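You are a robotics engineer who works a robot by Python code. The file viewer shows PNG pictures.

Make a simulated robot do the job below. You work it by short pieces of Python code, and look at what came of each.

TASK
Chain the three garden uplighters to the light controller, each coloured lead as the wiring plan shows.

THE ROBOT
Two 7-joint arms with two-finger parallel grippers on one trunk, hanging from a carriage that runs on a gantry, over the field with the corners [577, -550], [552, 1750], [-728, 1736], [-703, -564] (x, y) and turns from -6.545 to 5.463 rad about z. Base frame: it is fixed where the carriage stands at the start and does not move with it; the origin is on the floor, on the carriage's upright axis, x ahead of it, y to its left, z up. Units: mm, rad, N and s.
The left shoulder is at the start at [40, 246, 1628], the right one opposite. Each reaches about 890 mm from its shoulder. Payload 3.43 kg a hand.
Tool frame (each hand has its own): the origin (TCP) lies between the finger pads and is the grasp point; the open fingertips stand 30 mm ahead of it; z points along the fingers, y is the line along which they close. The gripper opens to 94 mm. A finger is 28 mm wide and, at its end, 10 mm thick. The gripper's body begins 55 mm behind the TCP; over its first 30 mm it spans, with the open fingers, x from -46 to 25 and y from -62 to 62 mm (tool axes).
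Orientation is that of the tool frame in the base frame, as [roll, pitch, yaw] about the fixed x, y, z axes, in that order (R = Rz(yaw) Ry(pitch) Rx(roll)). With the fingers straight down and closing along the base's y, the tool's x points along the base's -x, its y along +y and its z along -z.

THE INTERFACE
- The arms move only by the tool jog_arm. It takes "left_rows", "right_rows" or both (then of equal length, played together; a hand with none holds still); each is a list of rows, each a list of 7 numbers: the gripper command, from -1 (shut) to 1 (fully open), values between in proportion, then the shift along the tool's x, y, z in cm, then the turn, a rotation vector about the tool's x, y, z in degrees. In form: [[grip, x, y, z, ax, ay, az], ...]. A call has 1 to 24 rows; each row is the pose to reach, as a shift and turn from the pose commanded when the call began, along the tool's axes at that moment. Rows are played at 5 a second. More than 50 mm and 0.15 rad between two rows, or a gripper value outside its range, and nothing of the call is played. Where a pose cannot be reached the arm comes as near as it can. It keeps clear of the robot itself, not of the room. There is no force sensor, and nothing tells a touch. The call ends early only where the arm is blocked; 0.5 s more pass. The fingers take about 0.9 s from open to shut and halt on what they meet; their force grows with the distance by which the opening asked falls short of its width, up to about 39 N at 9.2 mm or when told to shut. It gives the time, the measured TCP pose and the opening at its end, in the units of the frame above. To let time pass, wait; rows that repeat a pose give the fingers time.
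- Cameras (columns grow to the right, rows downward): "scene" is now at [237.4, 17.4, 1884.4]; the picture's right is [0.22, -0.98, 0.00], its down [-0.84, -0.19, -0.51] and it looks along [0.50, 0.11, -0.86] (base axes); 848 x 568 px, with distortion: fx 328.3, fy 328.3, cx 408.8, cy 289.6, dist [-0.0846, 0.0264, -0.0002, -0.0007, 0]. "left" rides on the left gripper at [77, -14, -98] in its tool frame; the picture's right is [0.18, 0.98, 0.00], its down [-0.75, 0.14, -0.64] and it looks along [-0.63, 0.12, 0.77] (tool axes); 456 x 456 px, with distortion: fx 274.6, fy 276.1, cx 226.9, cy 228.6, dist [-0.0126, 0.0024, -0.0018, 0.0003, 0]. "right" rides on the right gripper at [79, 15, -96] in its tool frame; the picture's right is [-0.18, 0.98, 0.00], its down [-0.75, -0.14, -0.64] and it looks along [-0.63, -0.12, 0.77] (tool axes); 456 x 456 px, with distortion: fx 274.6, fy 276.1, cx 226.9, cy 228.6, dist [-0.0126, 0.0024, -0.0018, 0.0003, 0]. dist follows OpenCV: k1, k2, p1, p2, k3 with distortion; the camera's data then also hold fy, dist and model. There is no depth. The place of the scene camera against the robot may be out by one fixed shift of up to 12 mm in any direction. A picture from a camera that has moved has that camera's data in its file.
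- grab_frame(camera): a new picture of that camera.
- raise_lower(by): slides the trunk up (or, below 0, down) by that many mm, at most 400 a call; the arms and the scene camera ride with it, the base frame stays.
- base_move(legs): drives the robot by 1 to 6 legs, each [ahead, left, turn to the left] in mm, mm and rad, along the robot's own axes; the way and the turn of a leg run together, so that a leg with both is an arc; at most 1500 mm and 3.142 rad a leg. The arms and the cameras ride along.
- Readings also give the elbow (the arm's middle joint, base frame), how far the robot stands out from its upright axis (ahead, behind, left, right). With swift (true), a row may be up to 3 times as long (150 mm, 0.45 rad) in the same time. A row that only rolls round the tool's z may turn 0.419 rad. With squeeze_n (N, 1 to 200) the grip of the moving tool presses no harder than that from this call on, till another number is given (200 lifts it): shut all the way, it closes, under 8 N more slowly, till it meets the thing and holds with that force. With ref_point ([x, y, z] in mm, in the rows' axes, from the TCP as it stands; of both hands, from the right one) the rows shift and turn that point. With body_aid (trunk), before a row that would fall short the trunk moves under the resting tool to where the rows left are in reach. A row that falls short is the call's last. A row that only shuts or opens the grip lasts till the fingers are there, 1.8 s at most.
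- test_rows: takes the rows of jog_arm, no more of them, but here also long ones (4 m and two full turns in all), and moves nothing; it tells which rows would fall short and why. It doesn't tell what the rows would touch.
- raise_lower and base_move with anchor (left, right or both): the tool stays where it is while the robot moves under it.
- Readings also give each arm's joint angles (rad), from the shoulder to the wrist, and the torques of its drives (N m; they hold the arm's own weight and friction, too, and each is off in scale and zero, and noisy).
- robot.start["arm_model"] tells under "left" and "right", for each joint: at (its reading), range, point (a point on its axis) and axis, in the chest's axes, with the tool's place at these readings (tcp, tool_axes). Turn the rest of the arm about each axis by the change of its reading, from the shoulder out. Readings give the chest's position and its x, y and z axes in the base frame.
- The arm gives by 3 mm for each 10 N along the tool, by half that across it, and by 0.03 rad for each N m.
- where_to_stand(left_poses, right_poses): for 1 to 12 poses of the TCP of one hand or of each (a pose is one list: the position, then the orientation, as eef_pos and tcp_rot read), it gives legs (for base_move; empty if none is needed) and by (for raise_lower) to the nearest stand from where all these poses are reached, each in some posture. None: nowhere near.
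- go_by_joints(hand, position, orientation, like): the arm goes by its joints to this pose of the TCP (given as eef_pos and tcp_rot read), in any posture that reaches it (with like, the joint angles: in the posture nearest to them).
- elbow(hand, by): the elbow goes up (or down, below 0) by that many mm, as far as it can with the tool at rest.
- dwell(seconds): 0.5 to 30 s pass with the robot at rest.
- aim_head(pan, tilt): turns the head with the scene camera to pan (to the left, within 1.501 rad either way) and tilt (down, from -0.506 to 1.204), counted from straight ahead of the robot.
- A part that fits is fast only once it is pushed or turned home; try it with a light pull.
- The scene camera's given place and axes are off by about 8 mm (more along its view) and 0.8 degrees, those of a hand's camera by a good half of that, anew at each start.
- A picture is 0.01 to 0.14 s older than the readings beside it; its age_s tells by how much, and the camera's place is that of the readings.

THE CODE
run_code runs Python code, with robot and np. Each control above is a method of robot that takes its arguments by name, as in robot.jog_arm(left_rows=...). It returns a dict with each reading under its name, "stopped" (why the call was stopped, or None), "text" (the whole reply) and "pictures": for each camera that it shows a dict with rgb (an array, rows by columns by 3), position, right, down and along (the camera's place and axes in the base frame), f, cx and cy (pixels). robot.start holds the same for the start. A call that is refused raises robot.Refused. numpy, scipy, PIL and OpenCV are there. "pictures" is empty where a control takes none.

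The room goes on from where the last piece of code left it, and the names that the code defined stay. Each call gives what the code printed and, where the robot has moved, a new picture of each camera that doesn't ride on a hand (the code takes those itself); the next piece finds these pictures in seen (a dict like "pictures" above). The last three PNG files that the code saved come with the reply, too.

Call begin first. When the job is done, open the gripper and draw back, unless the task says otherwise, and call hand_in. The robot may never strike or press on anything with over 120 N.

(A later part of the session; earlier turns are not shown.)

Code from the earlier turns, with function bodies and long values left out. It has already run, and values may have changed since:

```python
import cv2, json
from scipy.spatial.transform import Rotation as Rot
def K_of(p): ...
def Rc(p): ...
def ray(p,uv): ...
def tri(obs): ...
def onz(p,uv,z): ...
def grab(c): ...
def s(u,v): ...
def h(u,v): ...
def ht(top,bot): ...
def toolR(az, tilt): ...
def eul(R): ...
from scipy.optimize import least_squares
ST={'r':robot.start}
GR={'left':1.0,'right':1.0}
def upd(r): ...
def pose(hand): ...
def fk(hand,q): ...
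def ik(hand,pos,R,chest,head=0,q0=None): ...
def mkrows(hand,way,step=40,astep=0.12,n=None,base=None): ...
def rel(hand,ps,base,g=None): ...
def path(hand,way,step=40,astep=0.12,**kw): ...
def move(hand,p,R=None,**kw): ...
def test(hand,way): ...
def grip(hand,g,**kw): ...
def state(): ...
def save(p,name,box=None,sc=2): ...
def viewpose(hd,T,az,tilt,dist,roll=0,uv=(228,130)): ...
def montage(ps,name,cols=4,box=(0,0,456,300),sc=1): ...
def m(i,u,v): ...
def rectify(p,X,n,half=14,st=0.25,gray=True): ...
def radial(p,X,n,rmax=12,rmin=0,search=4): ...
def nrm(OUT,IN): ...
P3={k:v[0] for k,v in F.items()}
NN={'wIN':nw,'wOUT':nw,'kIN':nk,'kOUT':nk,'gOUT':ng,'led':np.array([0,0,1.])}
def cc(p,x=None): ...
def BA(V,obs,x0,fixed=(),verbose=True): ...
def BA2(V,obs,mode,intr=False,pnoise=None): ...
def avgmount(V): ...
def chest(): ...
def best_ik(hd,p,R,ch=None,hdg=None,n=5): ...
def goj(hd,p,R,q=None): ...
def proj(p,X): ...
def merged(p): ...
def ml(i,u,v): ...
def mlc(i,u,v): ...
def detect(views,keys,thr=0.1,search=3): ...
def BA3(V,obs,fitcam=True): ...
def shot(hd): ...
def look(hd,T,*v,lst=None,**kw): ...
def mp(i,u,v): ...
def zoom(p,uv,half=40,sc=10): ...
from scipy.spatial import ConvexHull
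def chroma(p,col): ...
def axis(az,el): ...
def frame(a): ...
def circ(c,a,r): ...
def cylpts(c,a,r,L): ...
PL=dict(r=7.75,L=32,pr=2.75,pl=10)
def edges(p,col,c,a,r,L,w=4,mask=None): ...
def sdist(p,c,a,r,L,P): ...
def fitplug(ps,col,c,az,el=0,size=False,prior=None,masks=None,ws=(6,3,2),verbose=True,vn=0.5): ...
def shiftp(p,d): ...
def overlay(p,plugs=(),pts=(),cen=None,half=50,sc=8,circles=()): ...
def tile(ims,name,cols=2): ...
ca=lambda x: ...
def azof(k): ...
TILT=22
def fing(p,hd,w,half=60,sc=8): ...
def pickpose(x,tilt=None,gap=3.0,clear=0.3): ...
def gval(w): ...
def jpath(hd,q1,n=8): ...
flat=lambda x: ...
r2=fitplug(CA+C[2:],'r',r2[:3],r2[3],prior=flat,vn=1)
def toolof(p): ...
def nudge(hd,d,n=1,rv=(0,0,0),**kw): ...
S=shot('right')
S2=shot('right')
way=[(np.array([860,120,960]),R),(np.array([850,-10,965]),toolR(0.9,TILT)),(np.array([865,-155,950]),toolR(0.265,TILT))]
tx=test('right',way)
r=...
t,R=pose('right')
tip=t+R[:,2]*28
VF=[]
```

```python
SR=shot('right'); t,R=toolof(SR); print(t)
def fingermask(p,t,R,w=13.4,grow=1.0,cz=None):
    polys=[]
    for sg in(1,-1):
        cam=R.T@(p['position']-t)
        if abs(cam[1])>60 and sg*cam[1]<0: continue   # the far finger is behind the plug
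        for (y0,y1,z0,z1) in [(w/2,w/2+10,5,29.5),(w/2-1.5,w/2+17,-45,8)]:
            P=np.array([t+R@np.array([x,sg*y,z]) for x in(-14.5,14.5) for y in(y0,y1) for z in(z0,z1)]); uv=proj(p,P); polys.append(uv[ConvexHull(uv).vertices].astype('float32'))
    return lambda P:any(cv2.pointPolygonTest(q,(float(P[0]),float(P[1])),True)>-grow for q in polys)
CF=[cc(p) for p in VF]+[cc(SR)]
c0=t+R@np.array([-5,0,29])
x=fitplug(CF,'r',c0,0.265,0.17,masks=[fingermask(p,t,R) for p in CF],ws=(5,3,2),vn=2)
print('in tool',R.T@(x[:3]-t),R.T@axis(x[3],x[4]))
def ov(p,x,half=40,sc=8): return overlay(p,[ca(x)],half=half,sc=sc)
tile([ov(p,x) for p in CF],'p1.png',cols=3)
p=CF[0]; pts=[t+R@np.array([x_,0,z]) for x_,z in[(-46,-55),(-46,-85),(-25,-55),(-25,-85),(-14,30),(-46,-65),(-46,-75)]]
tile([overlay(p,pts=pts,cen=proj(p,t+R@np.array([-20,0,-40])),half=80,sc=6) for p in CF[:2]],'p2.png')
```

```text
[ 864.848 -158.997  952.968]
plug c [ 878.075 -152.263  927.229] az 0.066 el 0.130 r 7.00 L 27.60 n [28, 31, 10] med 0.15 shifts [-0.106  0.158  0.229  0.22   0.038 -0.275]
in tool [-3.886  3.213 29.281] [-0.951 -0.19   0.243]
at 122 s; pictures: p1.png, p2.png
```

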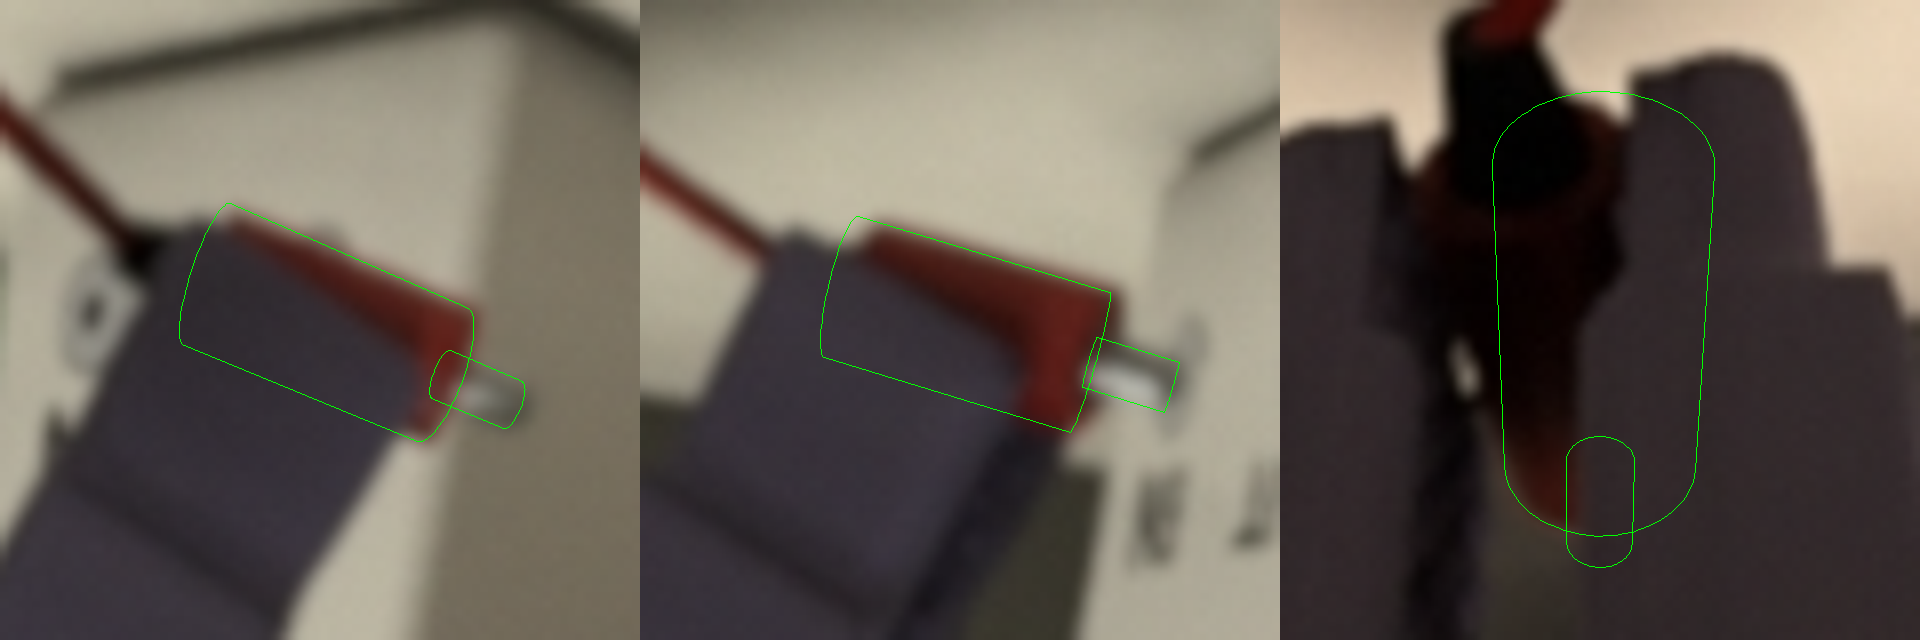

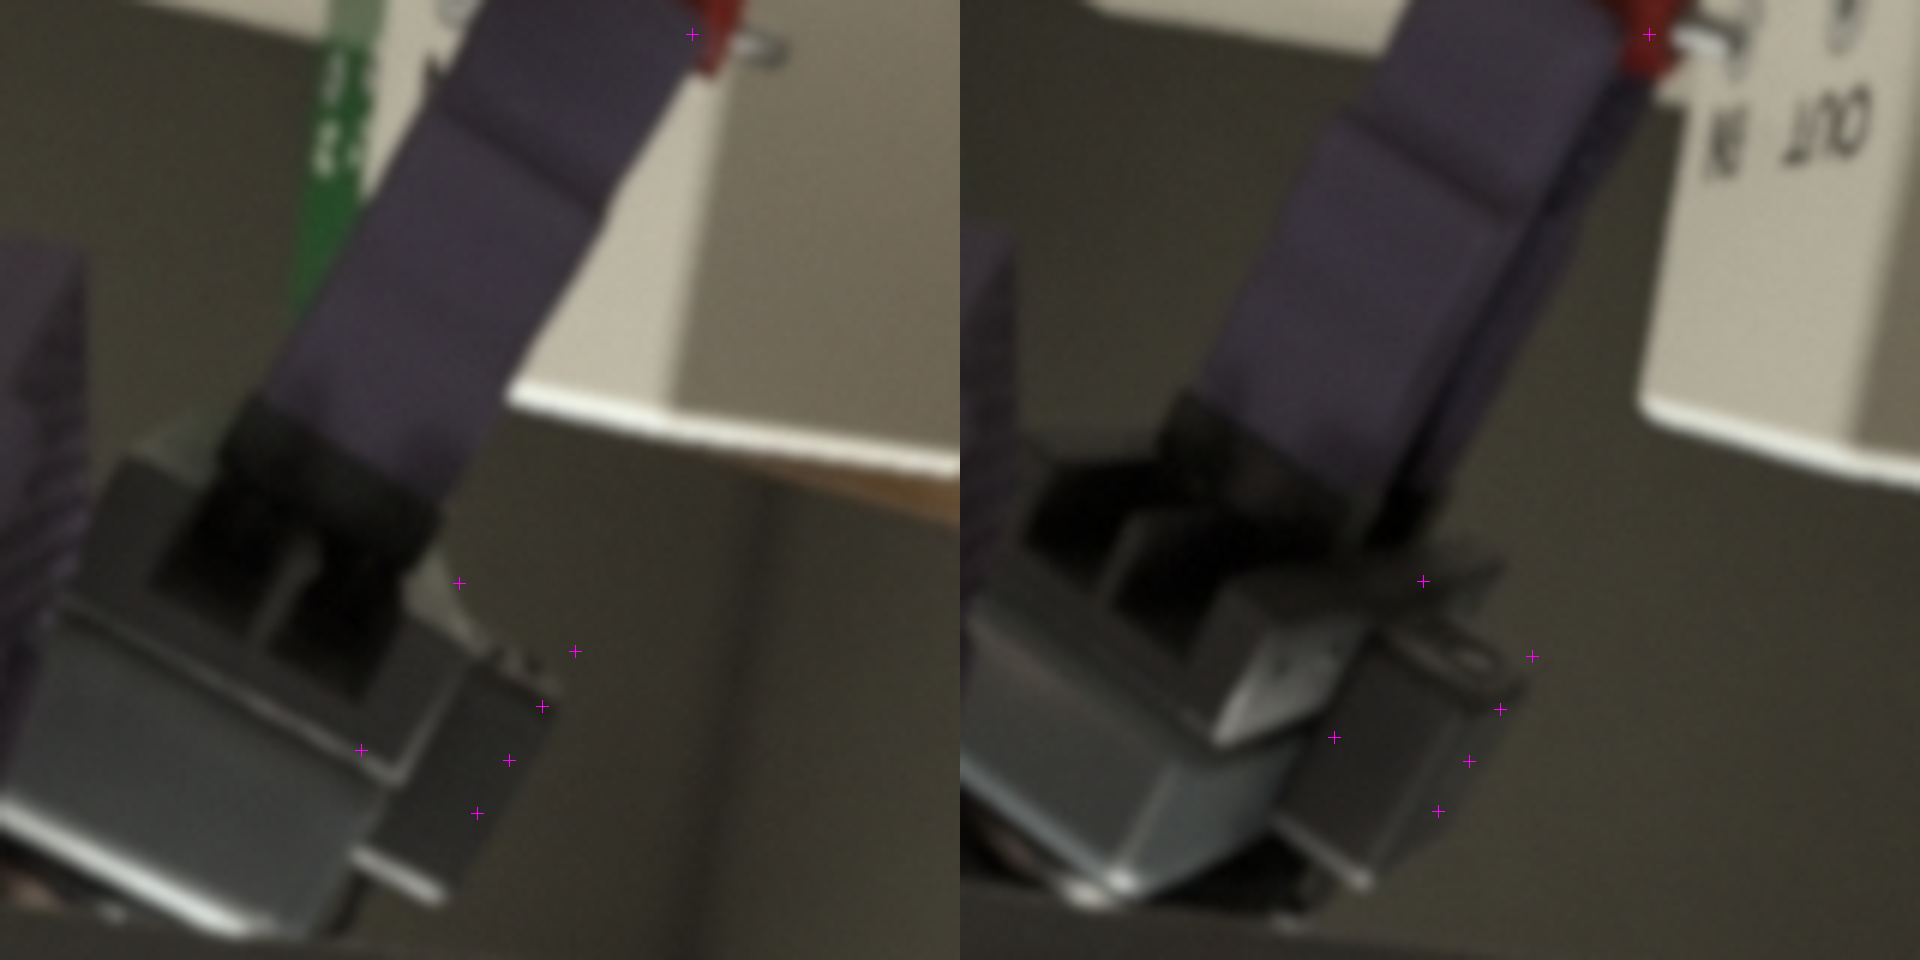

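```python
def inhand(h_,t,R):
    return t+R@np.array([h_[0],h_[1],h_[2]]),R@np.array([-np.cos(h_[3]),0,np.sin(h_[3])])
def fithand(ps,col,h0,t,R,ws=(4,2,2),fixang=False,verbose=True):
    # plug in the mid-plane of the tool (t,R); ps: side views
    h_=np.array(h0,float); mk=[fingermask(p,t,R,grow=2.0) for p in ps]
    for w in ws:
        c,a=inhand(h_,t,R); E=[edges(p,col,c,a,PL['r']-.2,PL['L']-.6,w,m_)[0] for p,m_ in zip(ps,mk)]
        def f(x):
            c,a=inhand([x[0],h_[1],x[1],x[2]],t,R)
            return np.concatenate([sdist(p,c,a,PL['r']-.2,PL['L']-.6,e)/.4 for p,e in zip(ps,E) if len(e)]+[[(x[2]-h0[3])*(1000 if fixang else 2)]])
        o=least_squares(f,h_[[0,2,3]],loss='soft_l1',x_scale=[1,1,.05]); h_[[0,2,3]]=o.x
    if verbose: print('in hand',h_[:3],'ang',round(np.degrees(h_[3]),1),[len(e) for e in E],'med',round(np.median(np.abs(o.fun))*.4,2))
    return h_
H=fithand(CF[:2],'r',[-4,0,29,0.25],t,R)
for p in CF[:2]: fithand([p],'r',H,t,R)
def bright(p,g=0.55):
    q=dict(p); q['rgb']=(255*(p['rgb']/255.)**g).astype('uint8'); return q
def ovh(p,h_,t,R,half=40,sc=8,extra=(),g=0.6,cen=None):
    c,a=inhand(h_,t,R); return overlay(bright(p,g),[(c,a)],half=half,sc=sc,circles=[(c-a*PL['L']/2,a,7)]+list(extra),cen=cen)
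tile([ovh(p,H,t,R) for p in CF],'p1.png',cols=3)
```

```text
in hand [-4.946  0.    30.218] ang 12.0 [25, 28] med 0.19
in hand [-4.887  0.    30.325] ang 11.6 [25] med 0.09
in hand [-2.968  0.    29.662] ang 12.5 [31] med 0.21
at 122 s; pictures: p1.png
```

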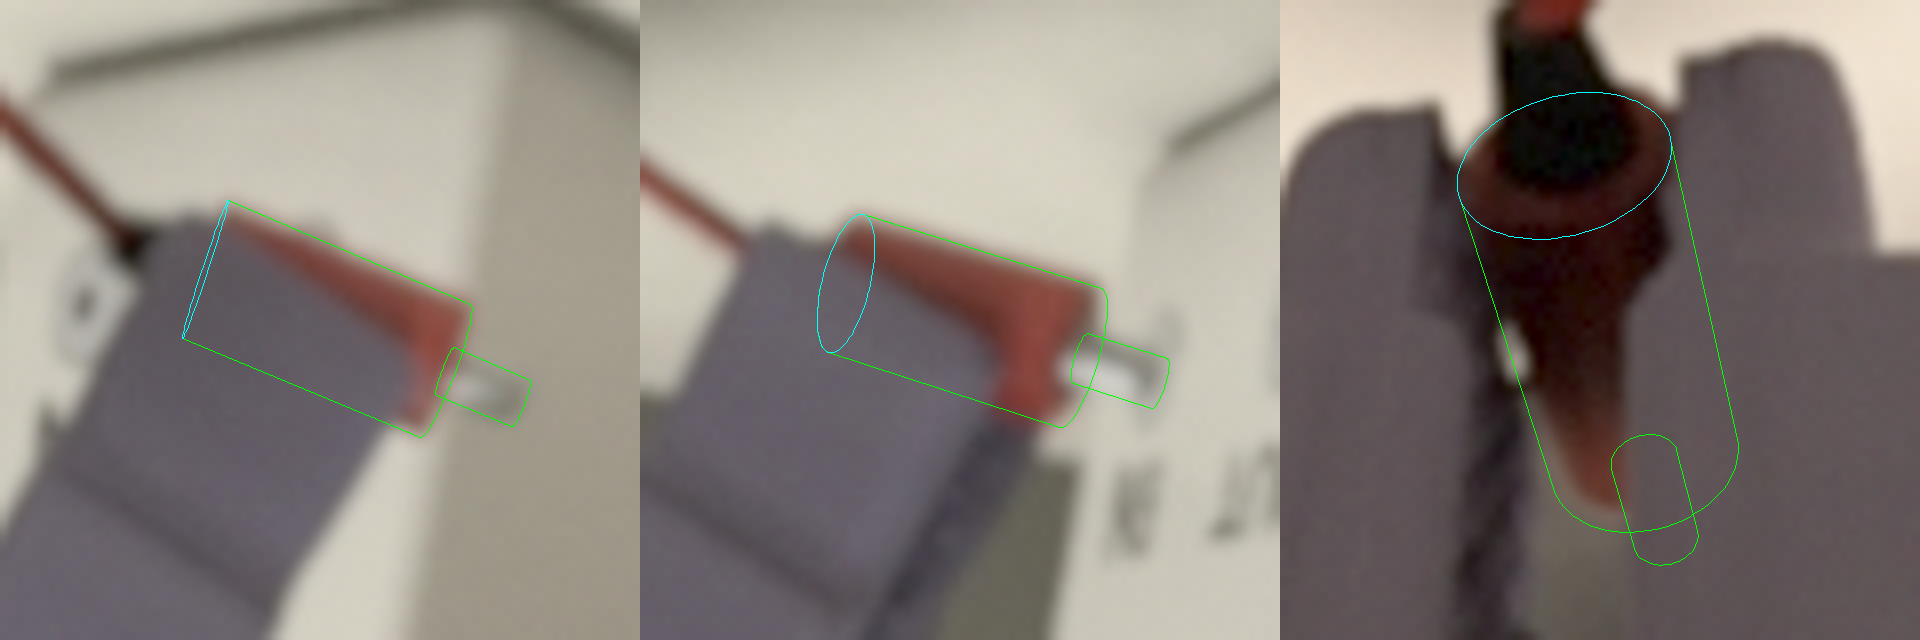

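```python
H=np.array([-4.3,0.5,30.2,np.radians(13)])
def inspose(k,h_,d,extra=1.5):
    R=toolR(azof(k),np.degrees(h_[3])+extra); c,a=inhand(h_,np.zeros(3),R); tip=c+a*(PL['L']/2+PL['pl'])
    return P3[k]+NN[k]*d-tip,R
def sidepose(k,rel=-1.1,tilt=64,dist=255): return viewpose('left',P3[k]+NN[k]*8,azof(k)+rel,tilt,dist,0,uv=(228,100))
K='kIN'; p,Rl=sidepose(K); print(p)
move('left',[850,20,1010],toolR(-1.2,64)); grip('left',-1)
t,R=inspose(K,H,22); print(t,test('right',[(t+NN[K]*30+[0,0,10],R),(t,R),(t-NN[K]*35,R)]),test('left',[(p,Rl)]))
path('right',[(t+NN[K]*30+[0,0,10],R),(t,R)],step=20,astep=0.08)
move('left',p,Rl,step=25); upd(robot.dwell(seconds=0.5)); state()
SL=shot('left'); SR=shot('right'); montage([SL,SR],'p1.png',cols=2,sc=2)
```

```text
[886.554 -32.563 972.224]
[ 923.723 -141.601  923.032] every row is in reach every row is in reach
time 128.2; robot x, y, heading [271.8, -0.6, 0.0]; chest position [274.5, 1.1, 1363.3]; stands out [681.0, 94.0, 444.0, 385.0]; 
left [888.2, -31.7, 973.2] [-3.137, 1.117, 2.303] 0.1 q [0.892, 0.459, -1.419, 1.41, -0.108, -0.218, 1.052] elb [563.5, 367.1, 1166.4]
right [922.6, -141.9, 922.3] [-3.14, 0.255, -2.872] 13.4 q [1.283, 0.286, -1.648, 0.913, -1.031, -0.206, 1.88] elb [633.0, -311.9, 1268.9]
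at 128 s; pictures: scene, p1.png
```

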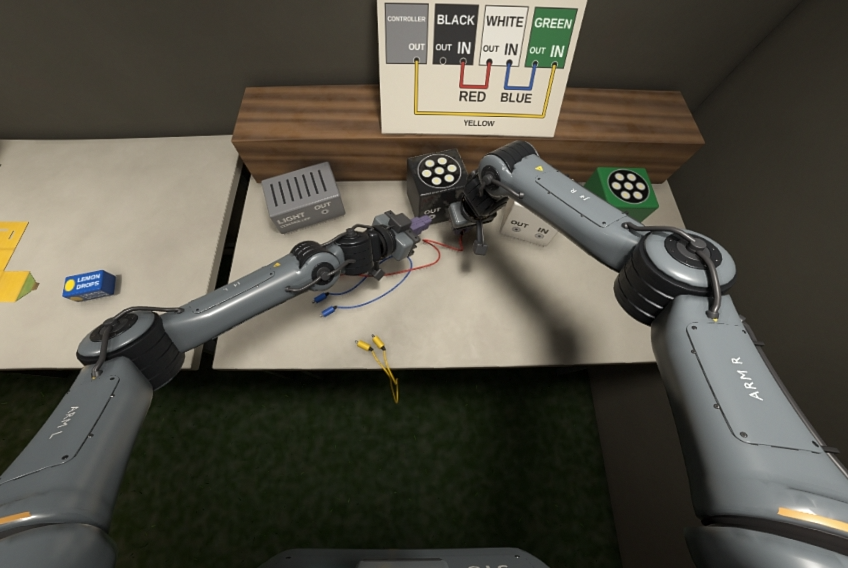

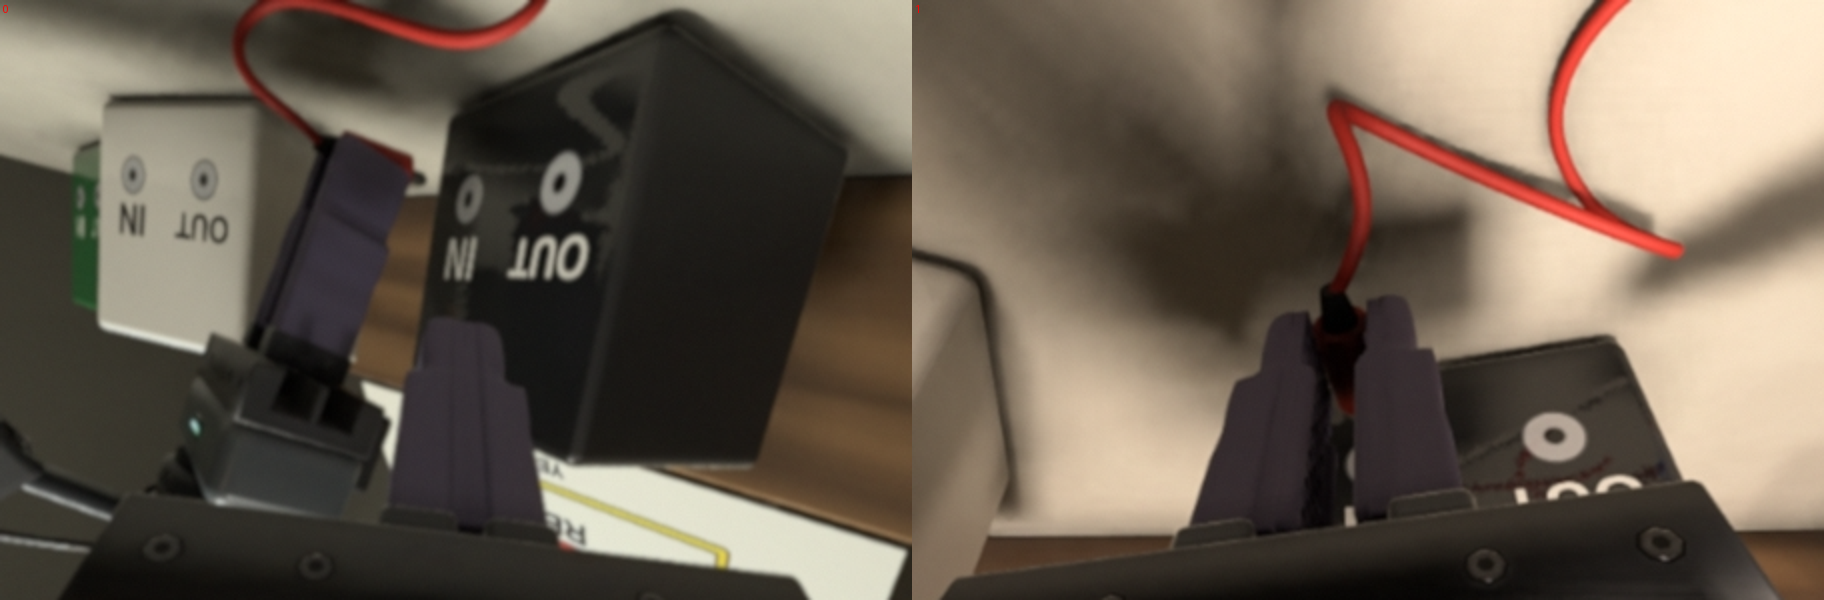

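```python
OTHER={'kIN':'kOUT','wOUT':'wIN','wIN':'wOUT','gOUT':'gIN','gIN':'gOUT'}
def anchor(p,keys,search=3,thr=0.25,**kw):
    q=cc(p); d=[]
    for k in keys:
        uv,c,sh=radial(q,P3[k],NN[k],rmax=12.5,search=search,**kw); print('  ',p['cam'],k,'shift px',uv-proj(q,P3[k]),round(c,3))
        if c<thr: d.append(uv-proj(q,P3[k]))
    return shiftp(q,np.mean(d,0)) if d else q
def measure(K,col,SL,SR,h_,lkeys=None,rkeys=None,name='p1.png',fixang=True,lsh=None):
    n=NN[K]; u=np.cross([0,0,1],-n)   # u: to the left as seen towards the socket
    t,R=toolof(SR); qL=anchor(SL,lkeys or [K]) if lsh is None else shiftp(cc(SL),lsh); ST['lsh']=np.array([qL['cx']-SL['cx'],qL['cy']-SL['cy']])
    hl=fithand([qL],col,h_,t,R,fixang=fixang); c,a=inhand(hl,t,R); tip=c+a*(PL['L']/2+PL['pl'])
    q=cc(SR); k2=(rkeys or [OTHER[K]])[0]; uv,cst,_=radial(q,P3[k2],NN[k2],rmax=12.5,search=4)
    c0,a0=inhand(h_,t,R); tip0=c0+a0*(PL['L']/2+PL['pl'])
    o,dr=ray(qL,proj(qL,tip))
    def sol(lat): 
        s_=(lat-np.dot(o-P3[K],u))/np.dot(dr,u); return o+s_*dr
    def res(lat):
        q2=dict(q); q2['position']=q['position']+sol(lat[0])-tip0; return proj(q2,P3[k2])-uv
    ux=proj(q,P3[k2]+u)-proj(q,P3[k2]); ux/=np.linalg.norm(ux)
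    l=least_squares(lambda l:[res(l)@ux],[0.]).x; e=sol(l[0])-P3[K]
    print('pin tip: gap %.1f  left %.1f  up %.1f | from readings: gap %.1f left %.1f up %.1f | ring cost %.3f resid'%(e@n,e@u,e[2],(tip0-P3[K])@n,(tip0-P3[K])@u,(tip0-P3[K])[2],cst),res(l))
    im=overlay(bright(qL,.6),[(c,a)],pts=[P3[K]+n*d_ for d_ in (0,5,10,15,20)],cen=proj(qL,P3[K]+n*max(e@n*.5+12,10)),half=45,sc=10)
    tile([im,ovh(q,h_,t,R,half=45,sc=10,extra=[(P3[K],n,10.5)])],name)
    return e@n,e@u,e[2]
def steer(K,m_,gap,n=2):
    nn=NN[K]; u=np.cross([0,0,1],-nn); r=nudge('right',nn*(gap-m_[0])-u*m_[1]-np.array([0,0,m_[2]]),n=n); upd(robot.dwell(seconds=0.5)); return shot('left'),shot('right')
m_=measure(K,'r',SL,SR,H,lkeys=['kIN','kOUT'])
```

```text
left kIN shift px [-0.148  0.302] 0.082
   left kOUT shift px [-0.032  0.51 ] 0.041
in hand [-4.642  0.5   30.989] ang 13.0 [19] med 0.21
pin tip: gap 23.4  left 0.8  up -1.3 | from readings: gap 23.7 left 0.2 up -0.8 | ring cost 0.012 resid [0.221 1.551]
at 128 s; pictures: p1.png
```

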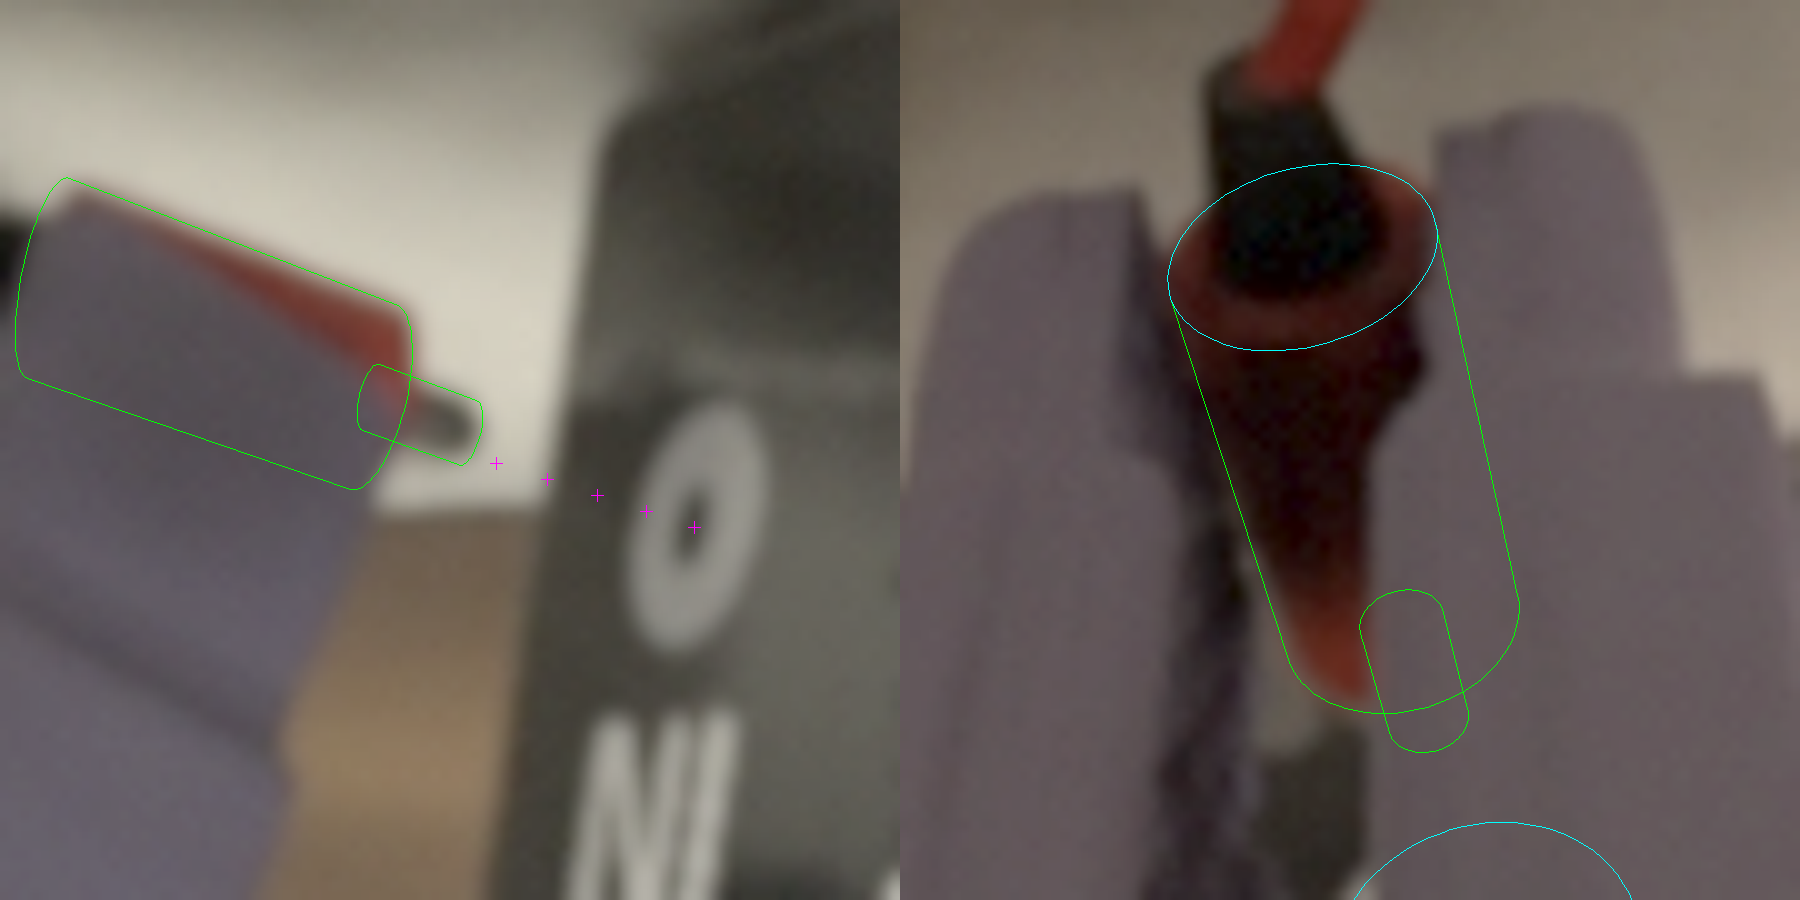

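```python
SL,SR=steer(K,m_,5,n=4); m_=measure(K,'r',SL,SR,H,lkeys=['kOUT']); save(SL,'p2.png',box=(80,20,340,280),sc=3)
```

```text
left kOUT shift px [0.626 0.061] 0.033
in hand [-4.727  0.5   30.516] ang 13.0 [15] med 0.18
pin tip: gap 3.2  left -0.1  up 1.3 | from readings: gap 3.8 left 0.2 up 1.6 | ring cost 0.019 resid [0.089 0.592]
at 130 s; pictures: scene, p1.png, p2.png
```

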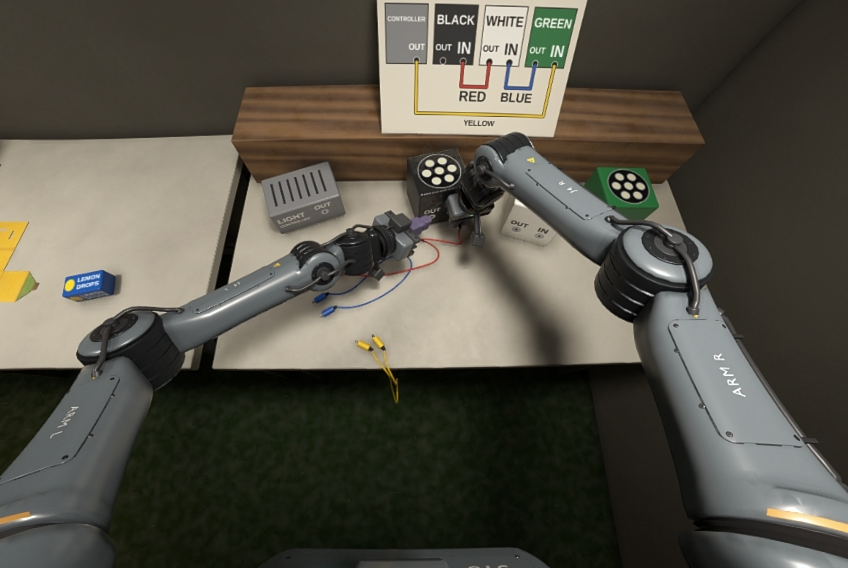

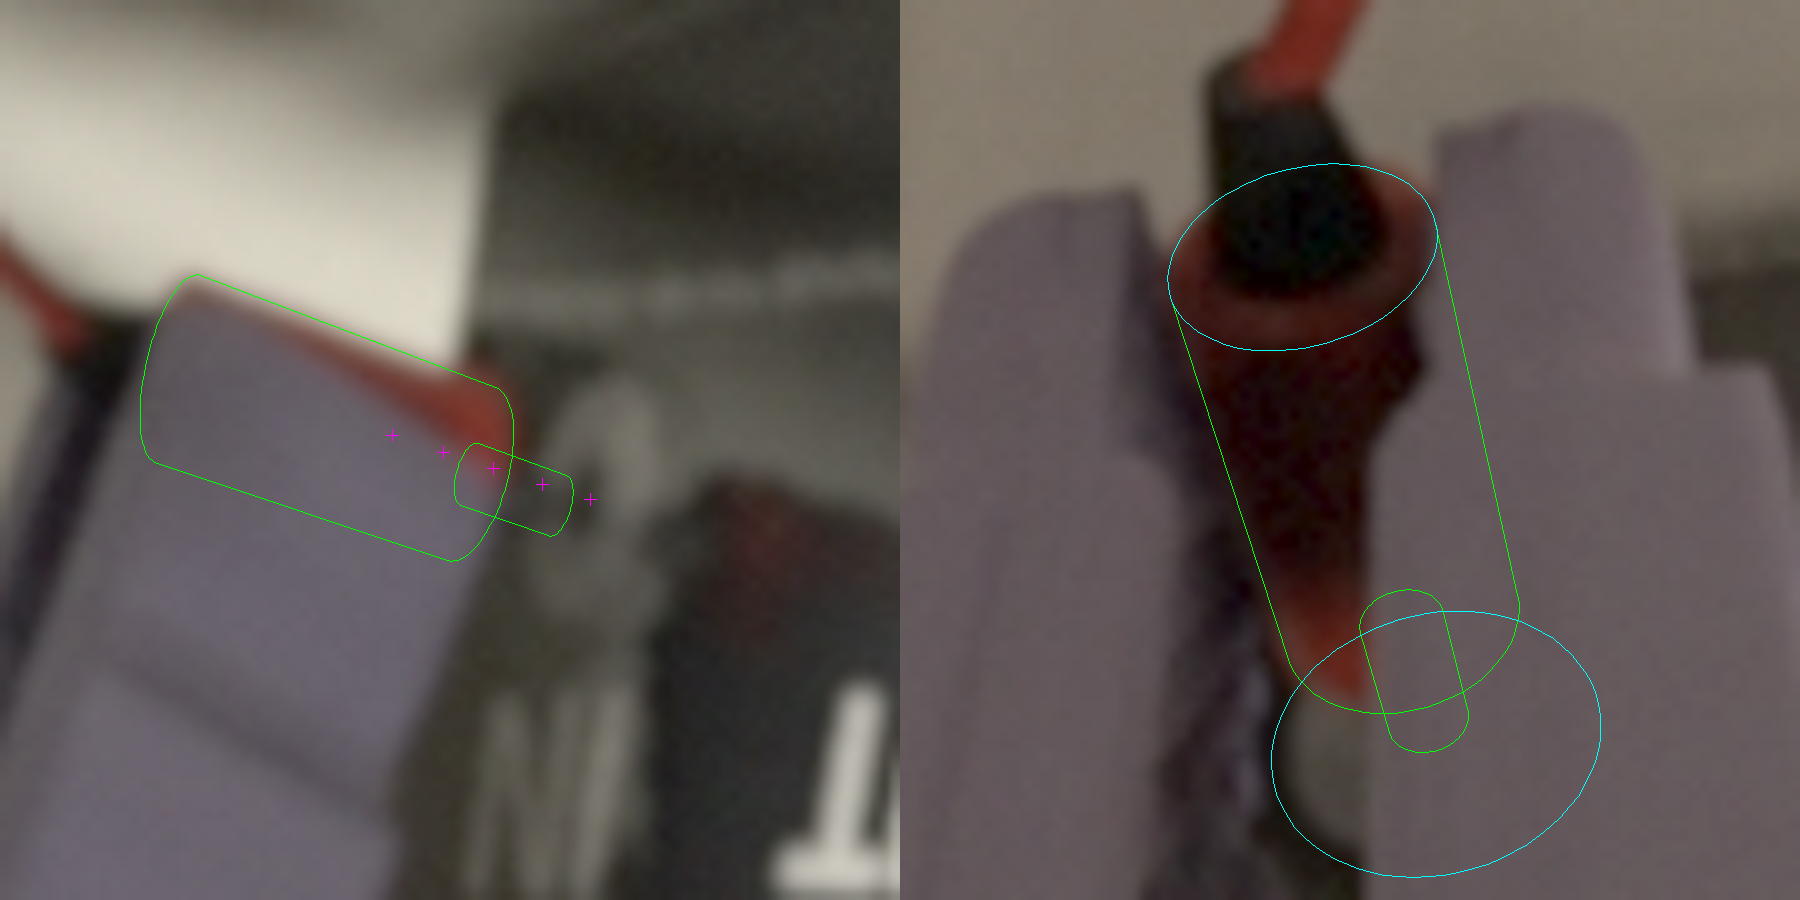

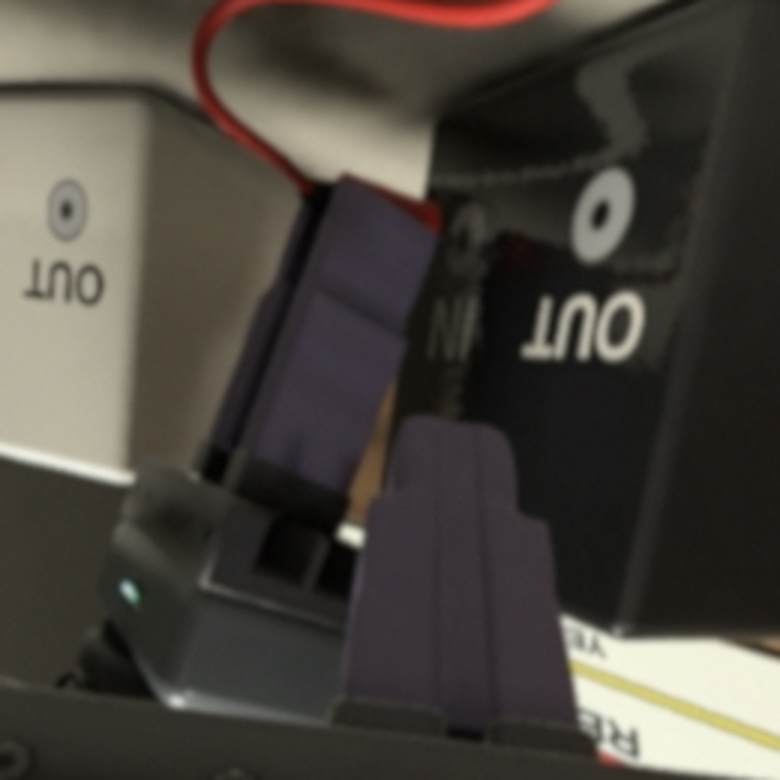

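```python
SL,SR=steer(K,(3.2,0,1.1),2,n=1); m_=measure(K,'r',SL,SR,H,lkeys=['kOUT']); print(ST['r']['right_joint torques'])
```

```text
left kOUT shift px [ 0.567 -0.047] 0.042
in hand [-5.627  0.5   30.08 ] ang 13.0 [14] med 0.39
pin tip: gap 1.9  left 0.8  up 0.3 | from readings: gap 3.4 left 1.2 up -0.0 | ring cost 0.020 resid [0.036 0.237]
[32.51, -0.09, 7.18, 0.62, 0.24, -0.03, -0.06]
at 131 s; pictures: scene, p1.png
```

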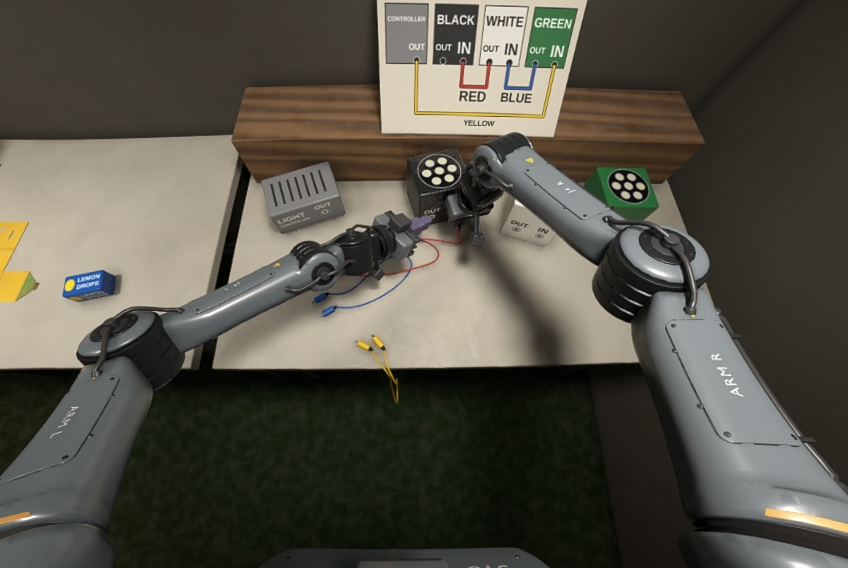

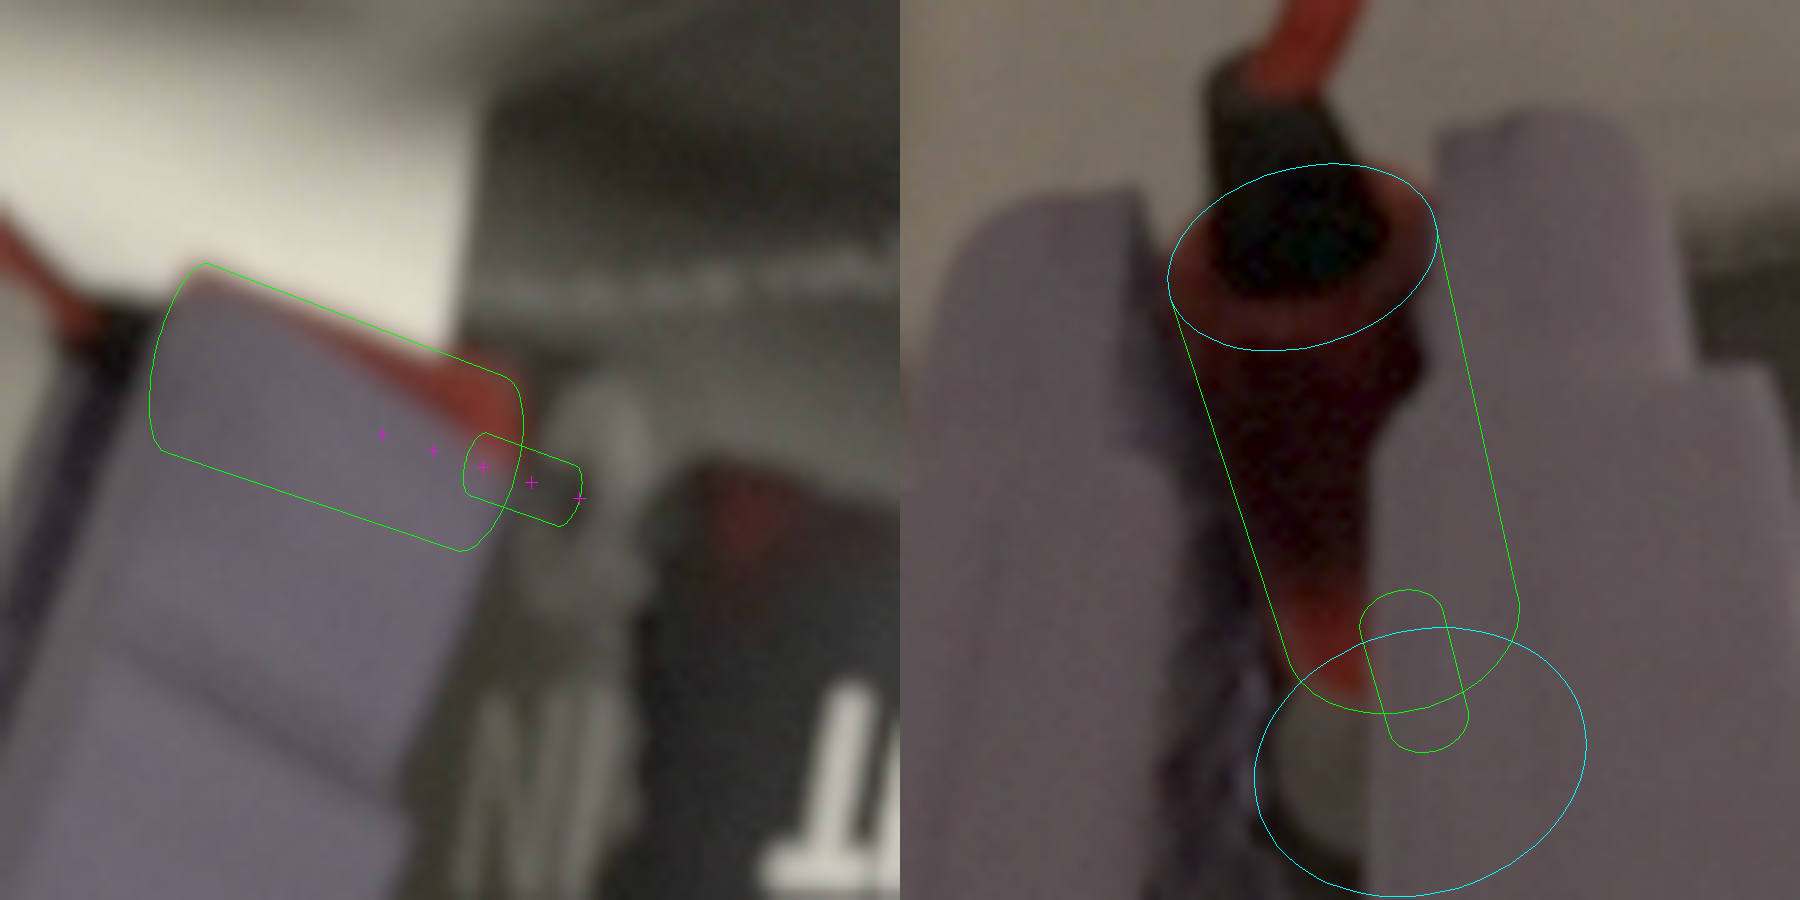

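```python
def ringpx(S,k,search=4):
    q=cc(S); uv,c,_=radial(q,P3[k],NN[k],rmax=12.5,search=search); return uv
print(ringpx(SL,'kOUT'),ringpx(SR,'kOUT'))
SL,SR=steer(K,(1.9,0.6,0.2),-4,n=4); print(ringpx(SL,'kOUT'),ringpx(SR,'kOUT')); m_=measure(K,'r',SL,SR,H,lkeys=['kOUT']); print(ST['r']['right_joint torques'])
```

```text
[279.652  91.242] [324.144 195.159]
[279.936  92.003] [326.642 190.235]
   left kOUT shift px [1.189 1.095] 0.036
in hand [-4.383  0.5   31.081] ang 13.0 [16] med 0.37
pin tip: gap -1.9  left -0.2  up -0.6 | from readings: gap -1.7 left -0.2 up 0.2 | ring cost 0.023 resid [0.264 1.729]
[33.83, 0.68, 6.32, -0.67, 0.79, -0.49, 0.08]
at 133 s; pictures: scene, p1.png
```

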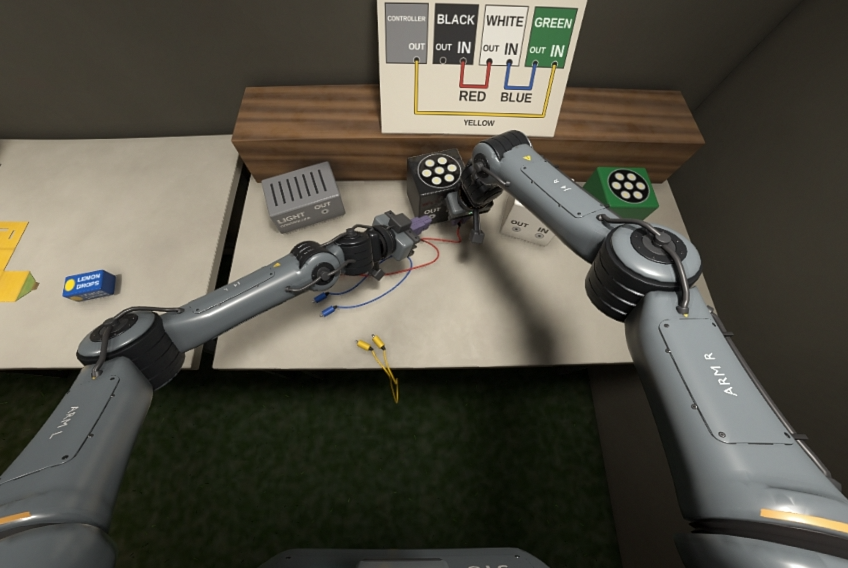

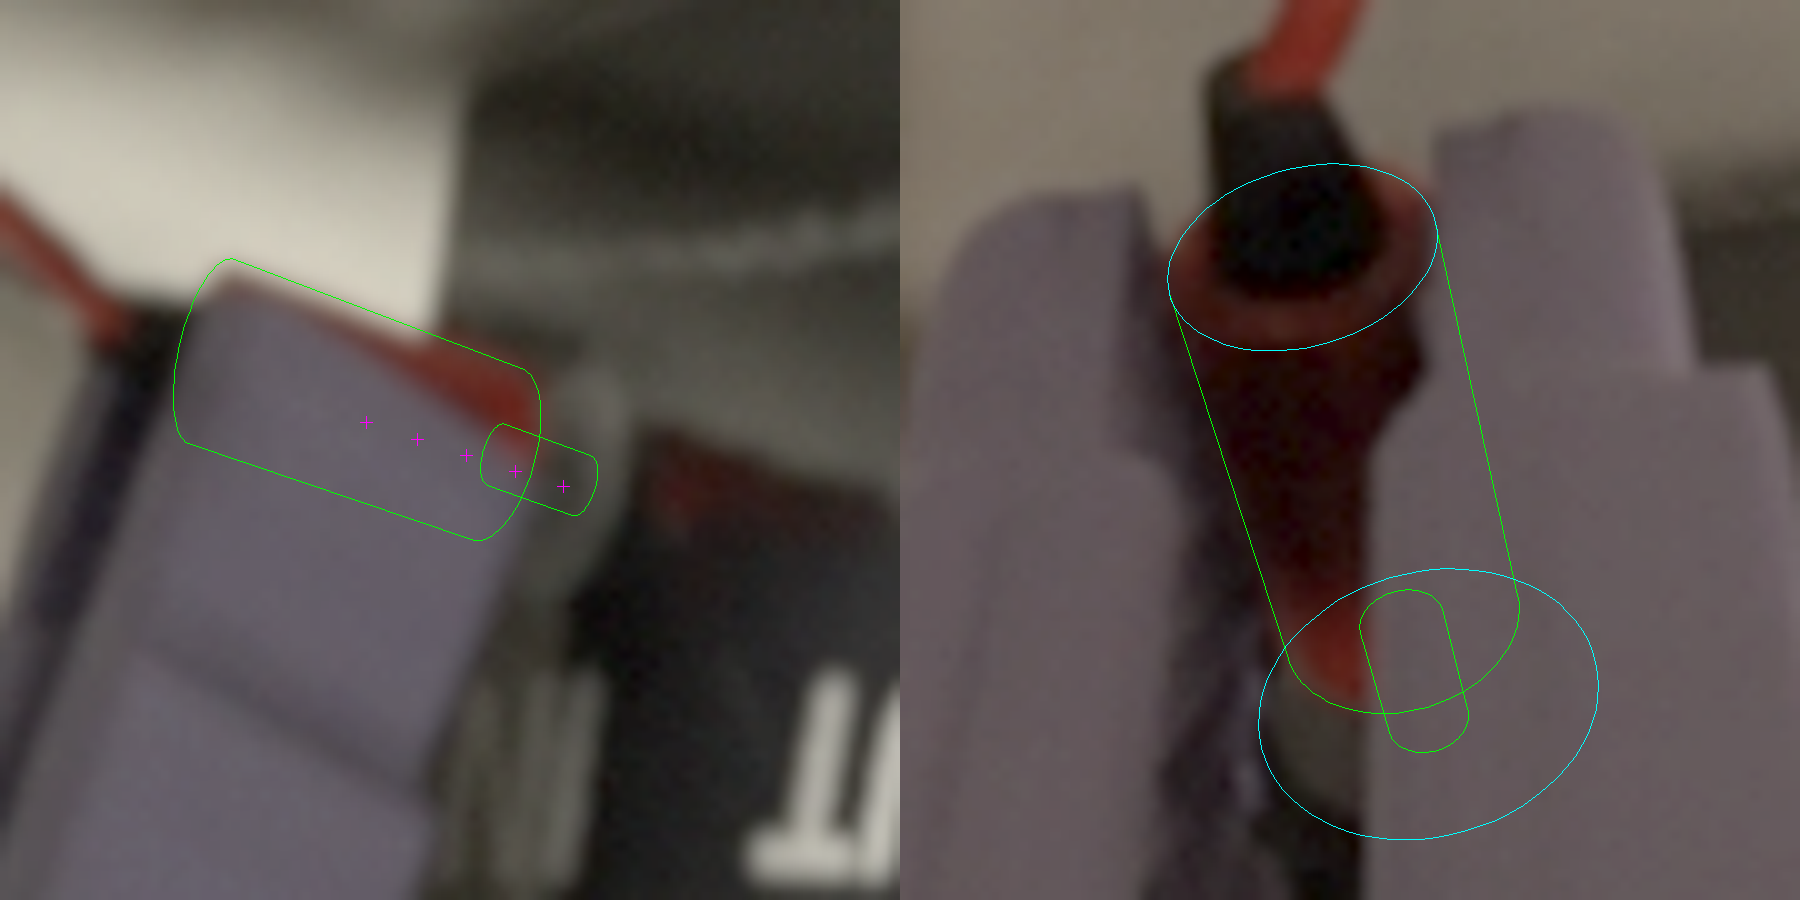

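```python
def torq(hd='right',n=3):
    return np.mean([upd(robot.dwell(seconds=0.5))[hd+'_joint torques'] for _ in range(n)],0)
def force(tq,tq0,hd='right'):
    ch,hg=chest(); q=np.array(ST['r'][hd+'_joint angles']); J=[]
    f=lambda q:(lambda o:o[0]+o[1]@np.array([-20,0,33]))(fk(hd,q))
    for i in range(7):
        dq=np.zeros(7);dq[i]=1e-4; J.append((f(q+dq)-f(q))/1e-4/1000)
    J=np.array(J)@Rot.from_euler('z',hg).as_matrix().T; w=1/np.array([1.2,1,.8,.7,.2,.2,.1])
    return np.linalg.lstsq(J*w[:,None],(np.array(tq)-tq0)*w,rcond=None)[0]
tq0=np.array([32.51, -0.09, 7.18, 0.62, 0.24, -0.03, -0.06])
print('F',force(torq(),tq0))
def push(K,d,n=3):
    nudge('right',-NN[K]*d,n=n); tq=torq(); print('F',force(tq,tq0),'width',ST['r']['right_grip_width']); return shot('left'),shot('right')
SL,SR=push(K,4); print(ringpx(SL,'kOUT'),ringpx(SR,'kOUT')); m_=measure(K,'r',SL,SR,H,lkeys=['kOUT'])
```

```text
F [ 2.662 -0.835 -0.616]
F [ 5.765 -0.336 -1.598] width 13.4
[280.642  92.646] [327.074 187.736]
   left kOUT shift px [-0.513 -1.312] 0.046
in hand [-4.582  0.5   30.571] ang 13.0 [15] med 0.26
pin tip: gap -4.3  left -0.1  up -0.5 | from readings: gap -4.0 left -0.2 up -0.2 | ring cost 0.026 resid [0.199 1.299]
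at 136 s; pictures: scene, p1.png
```

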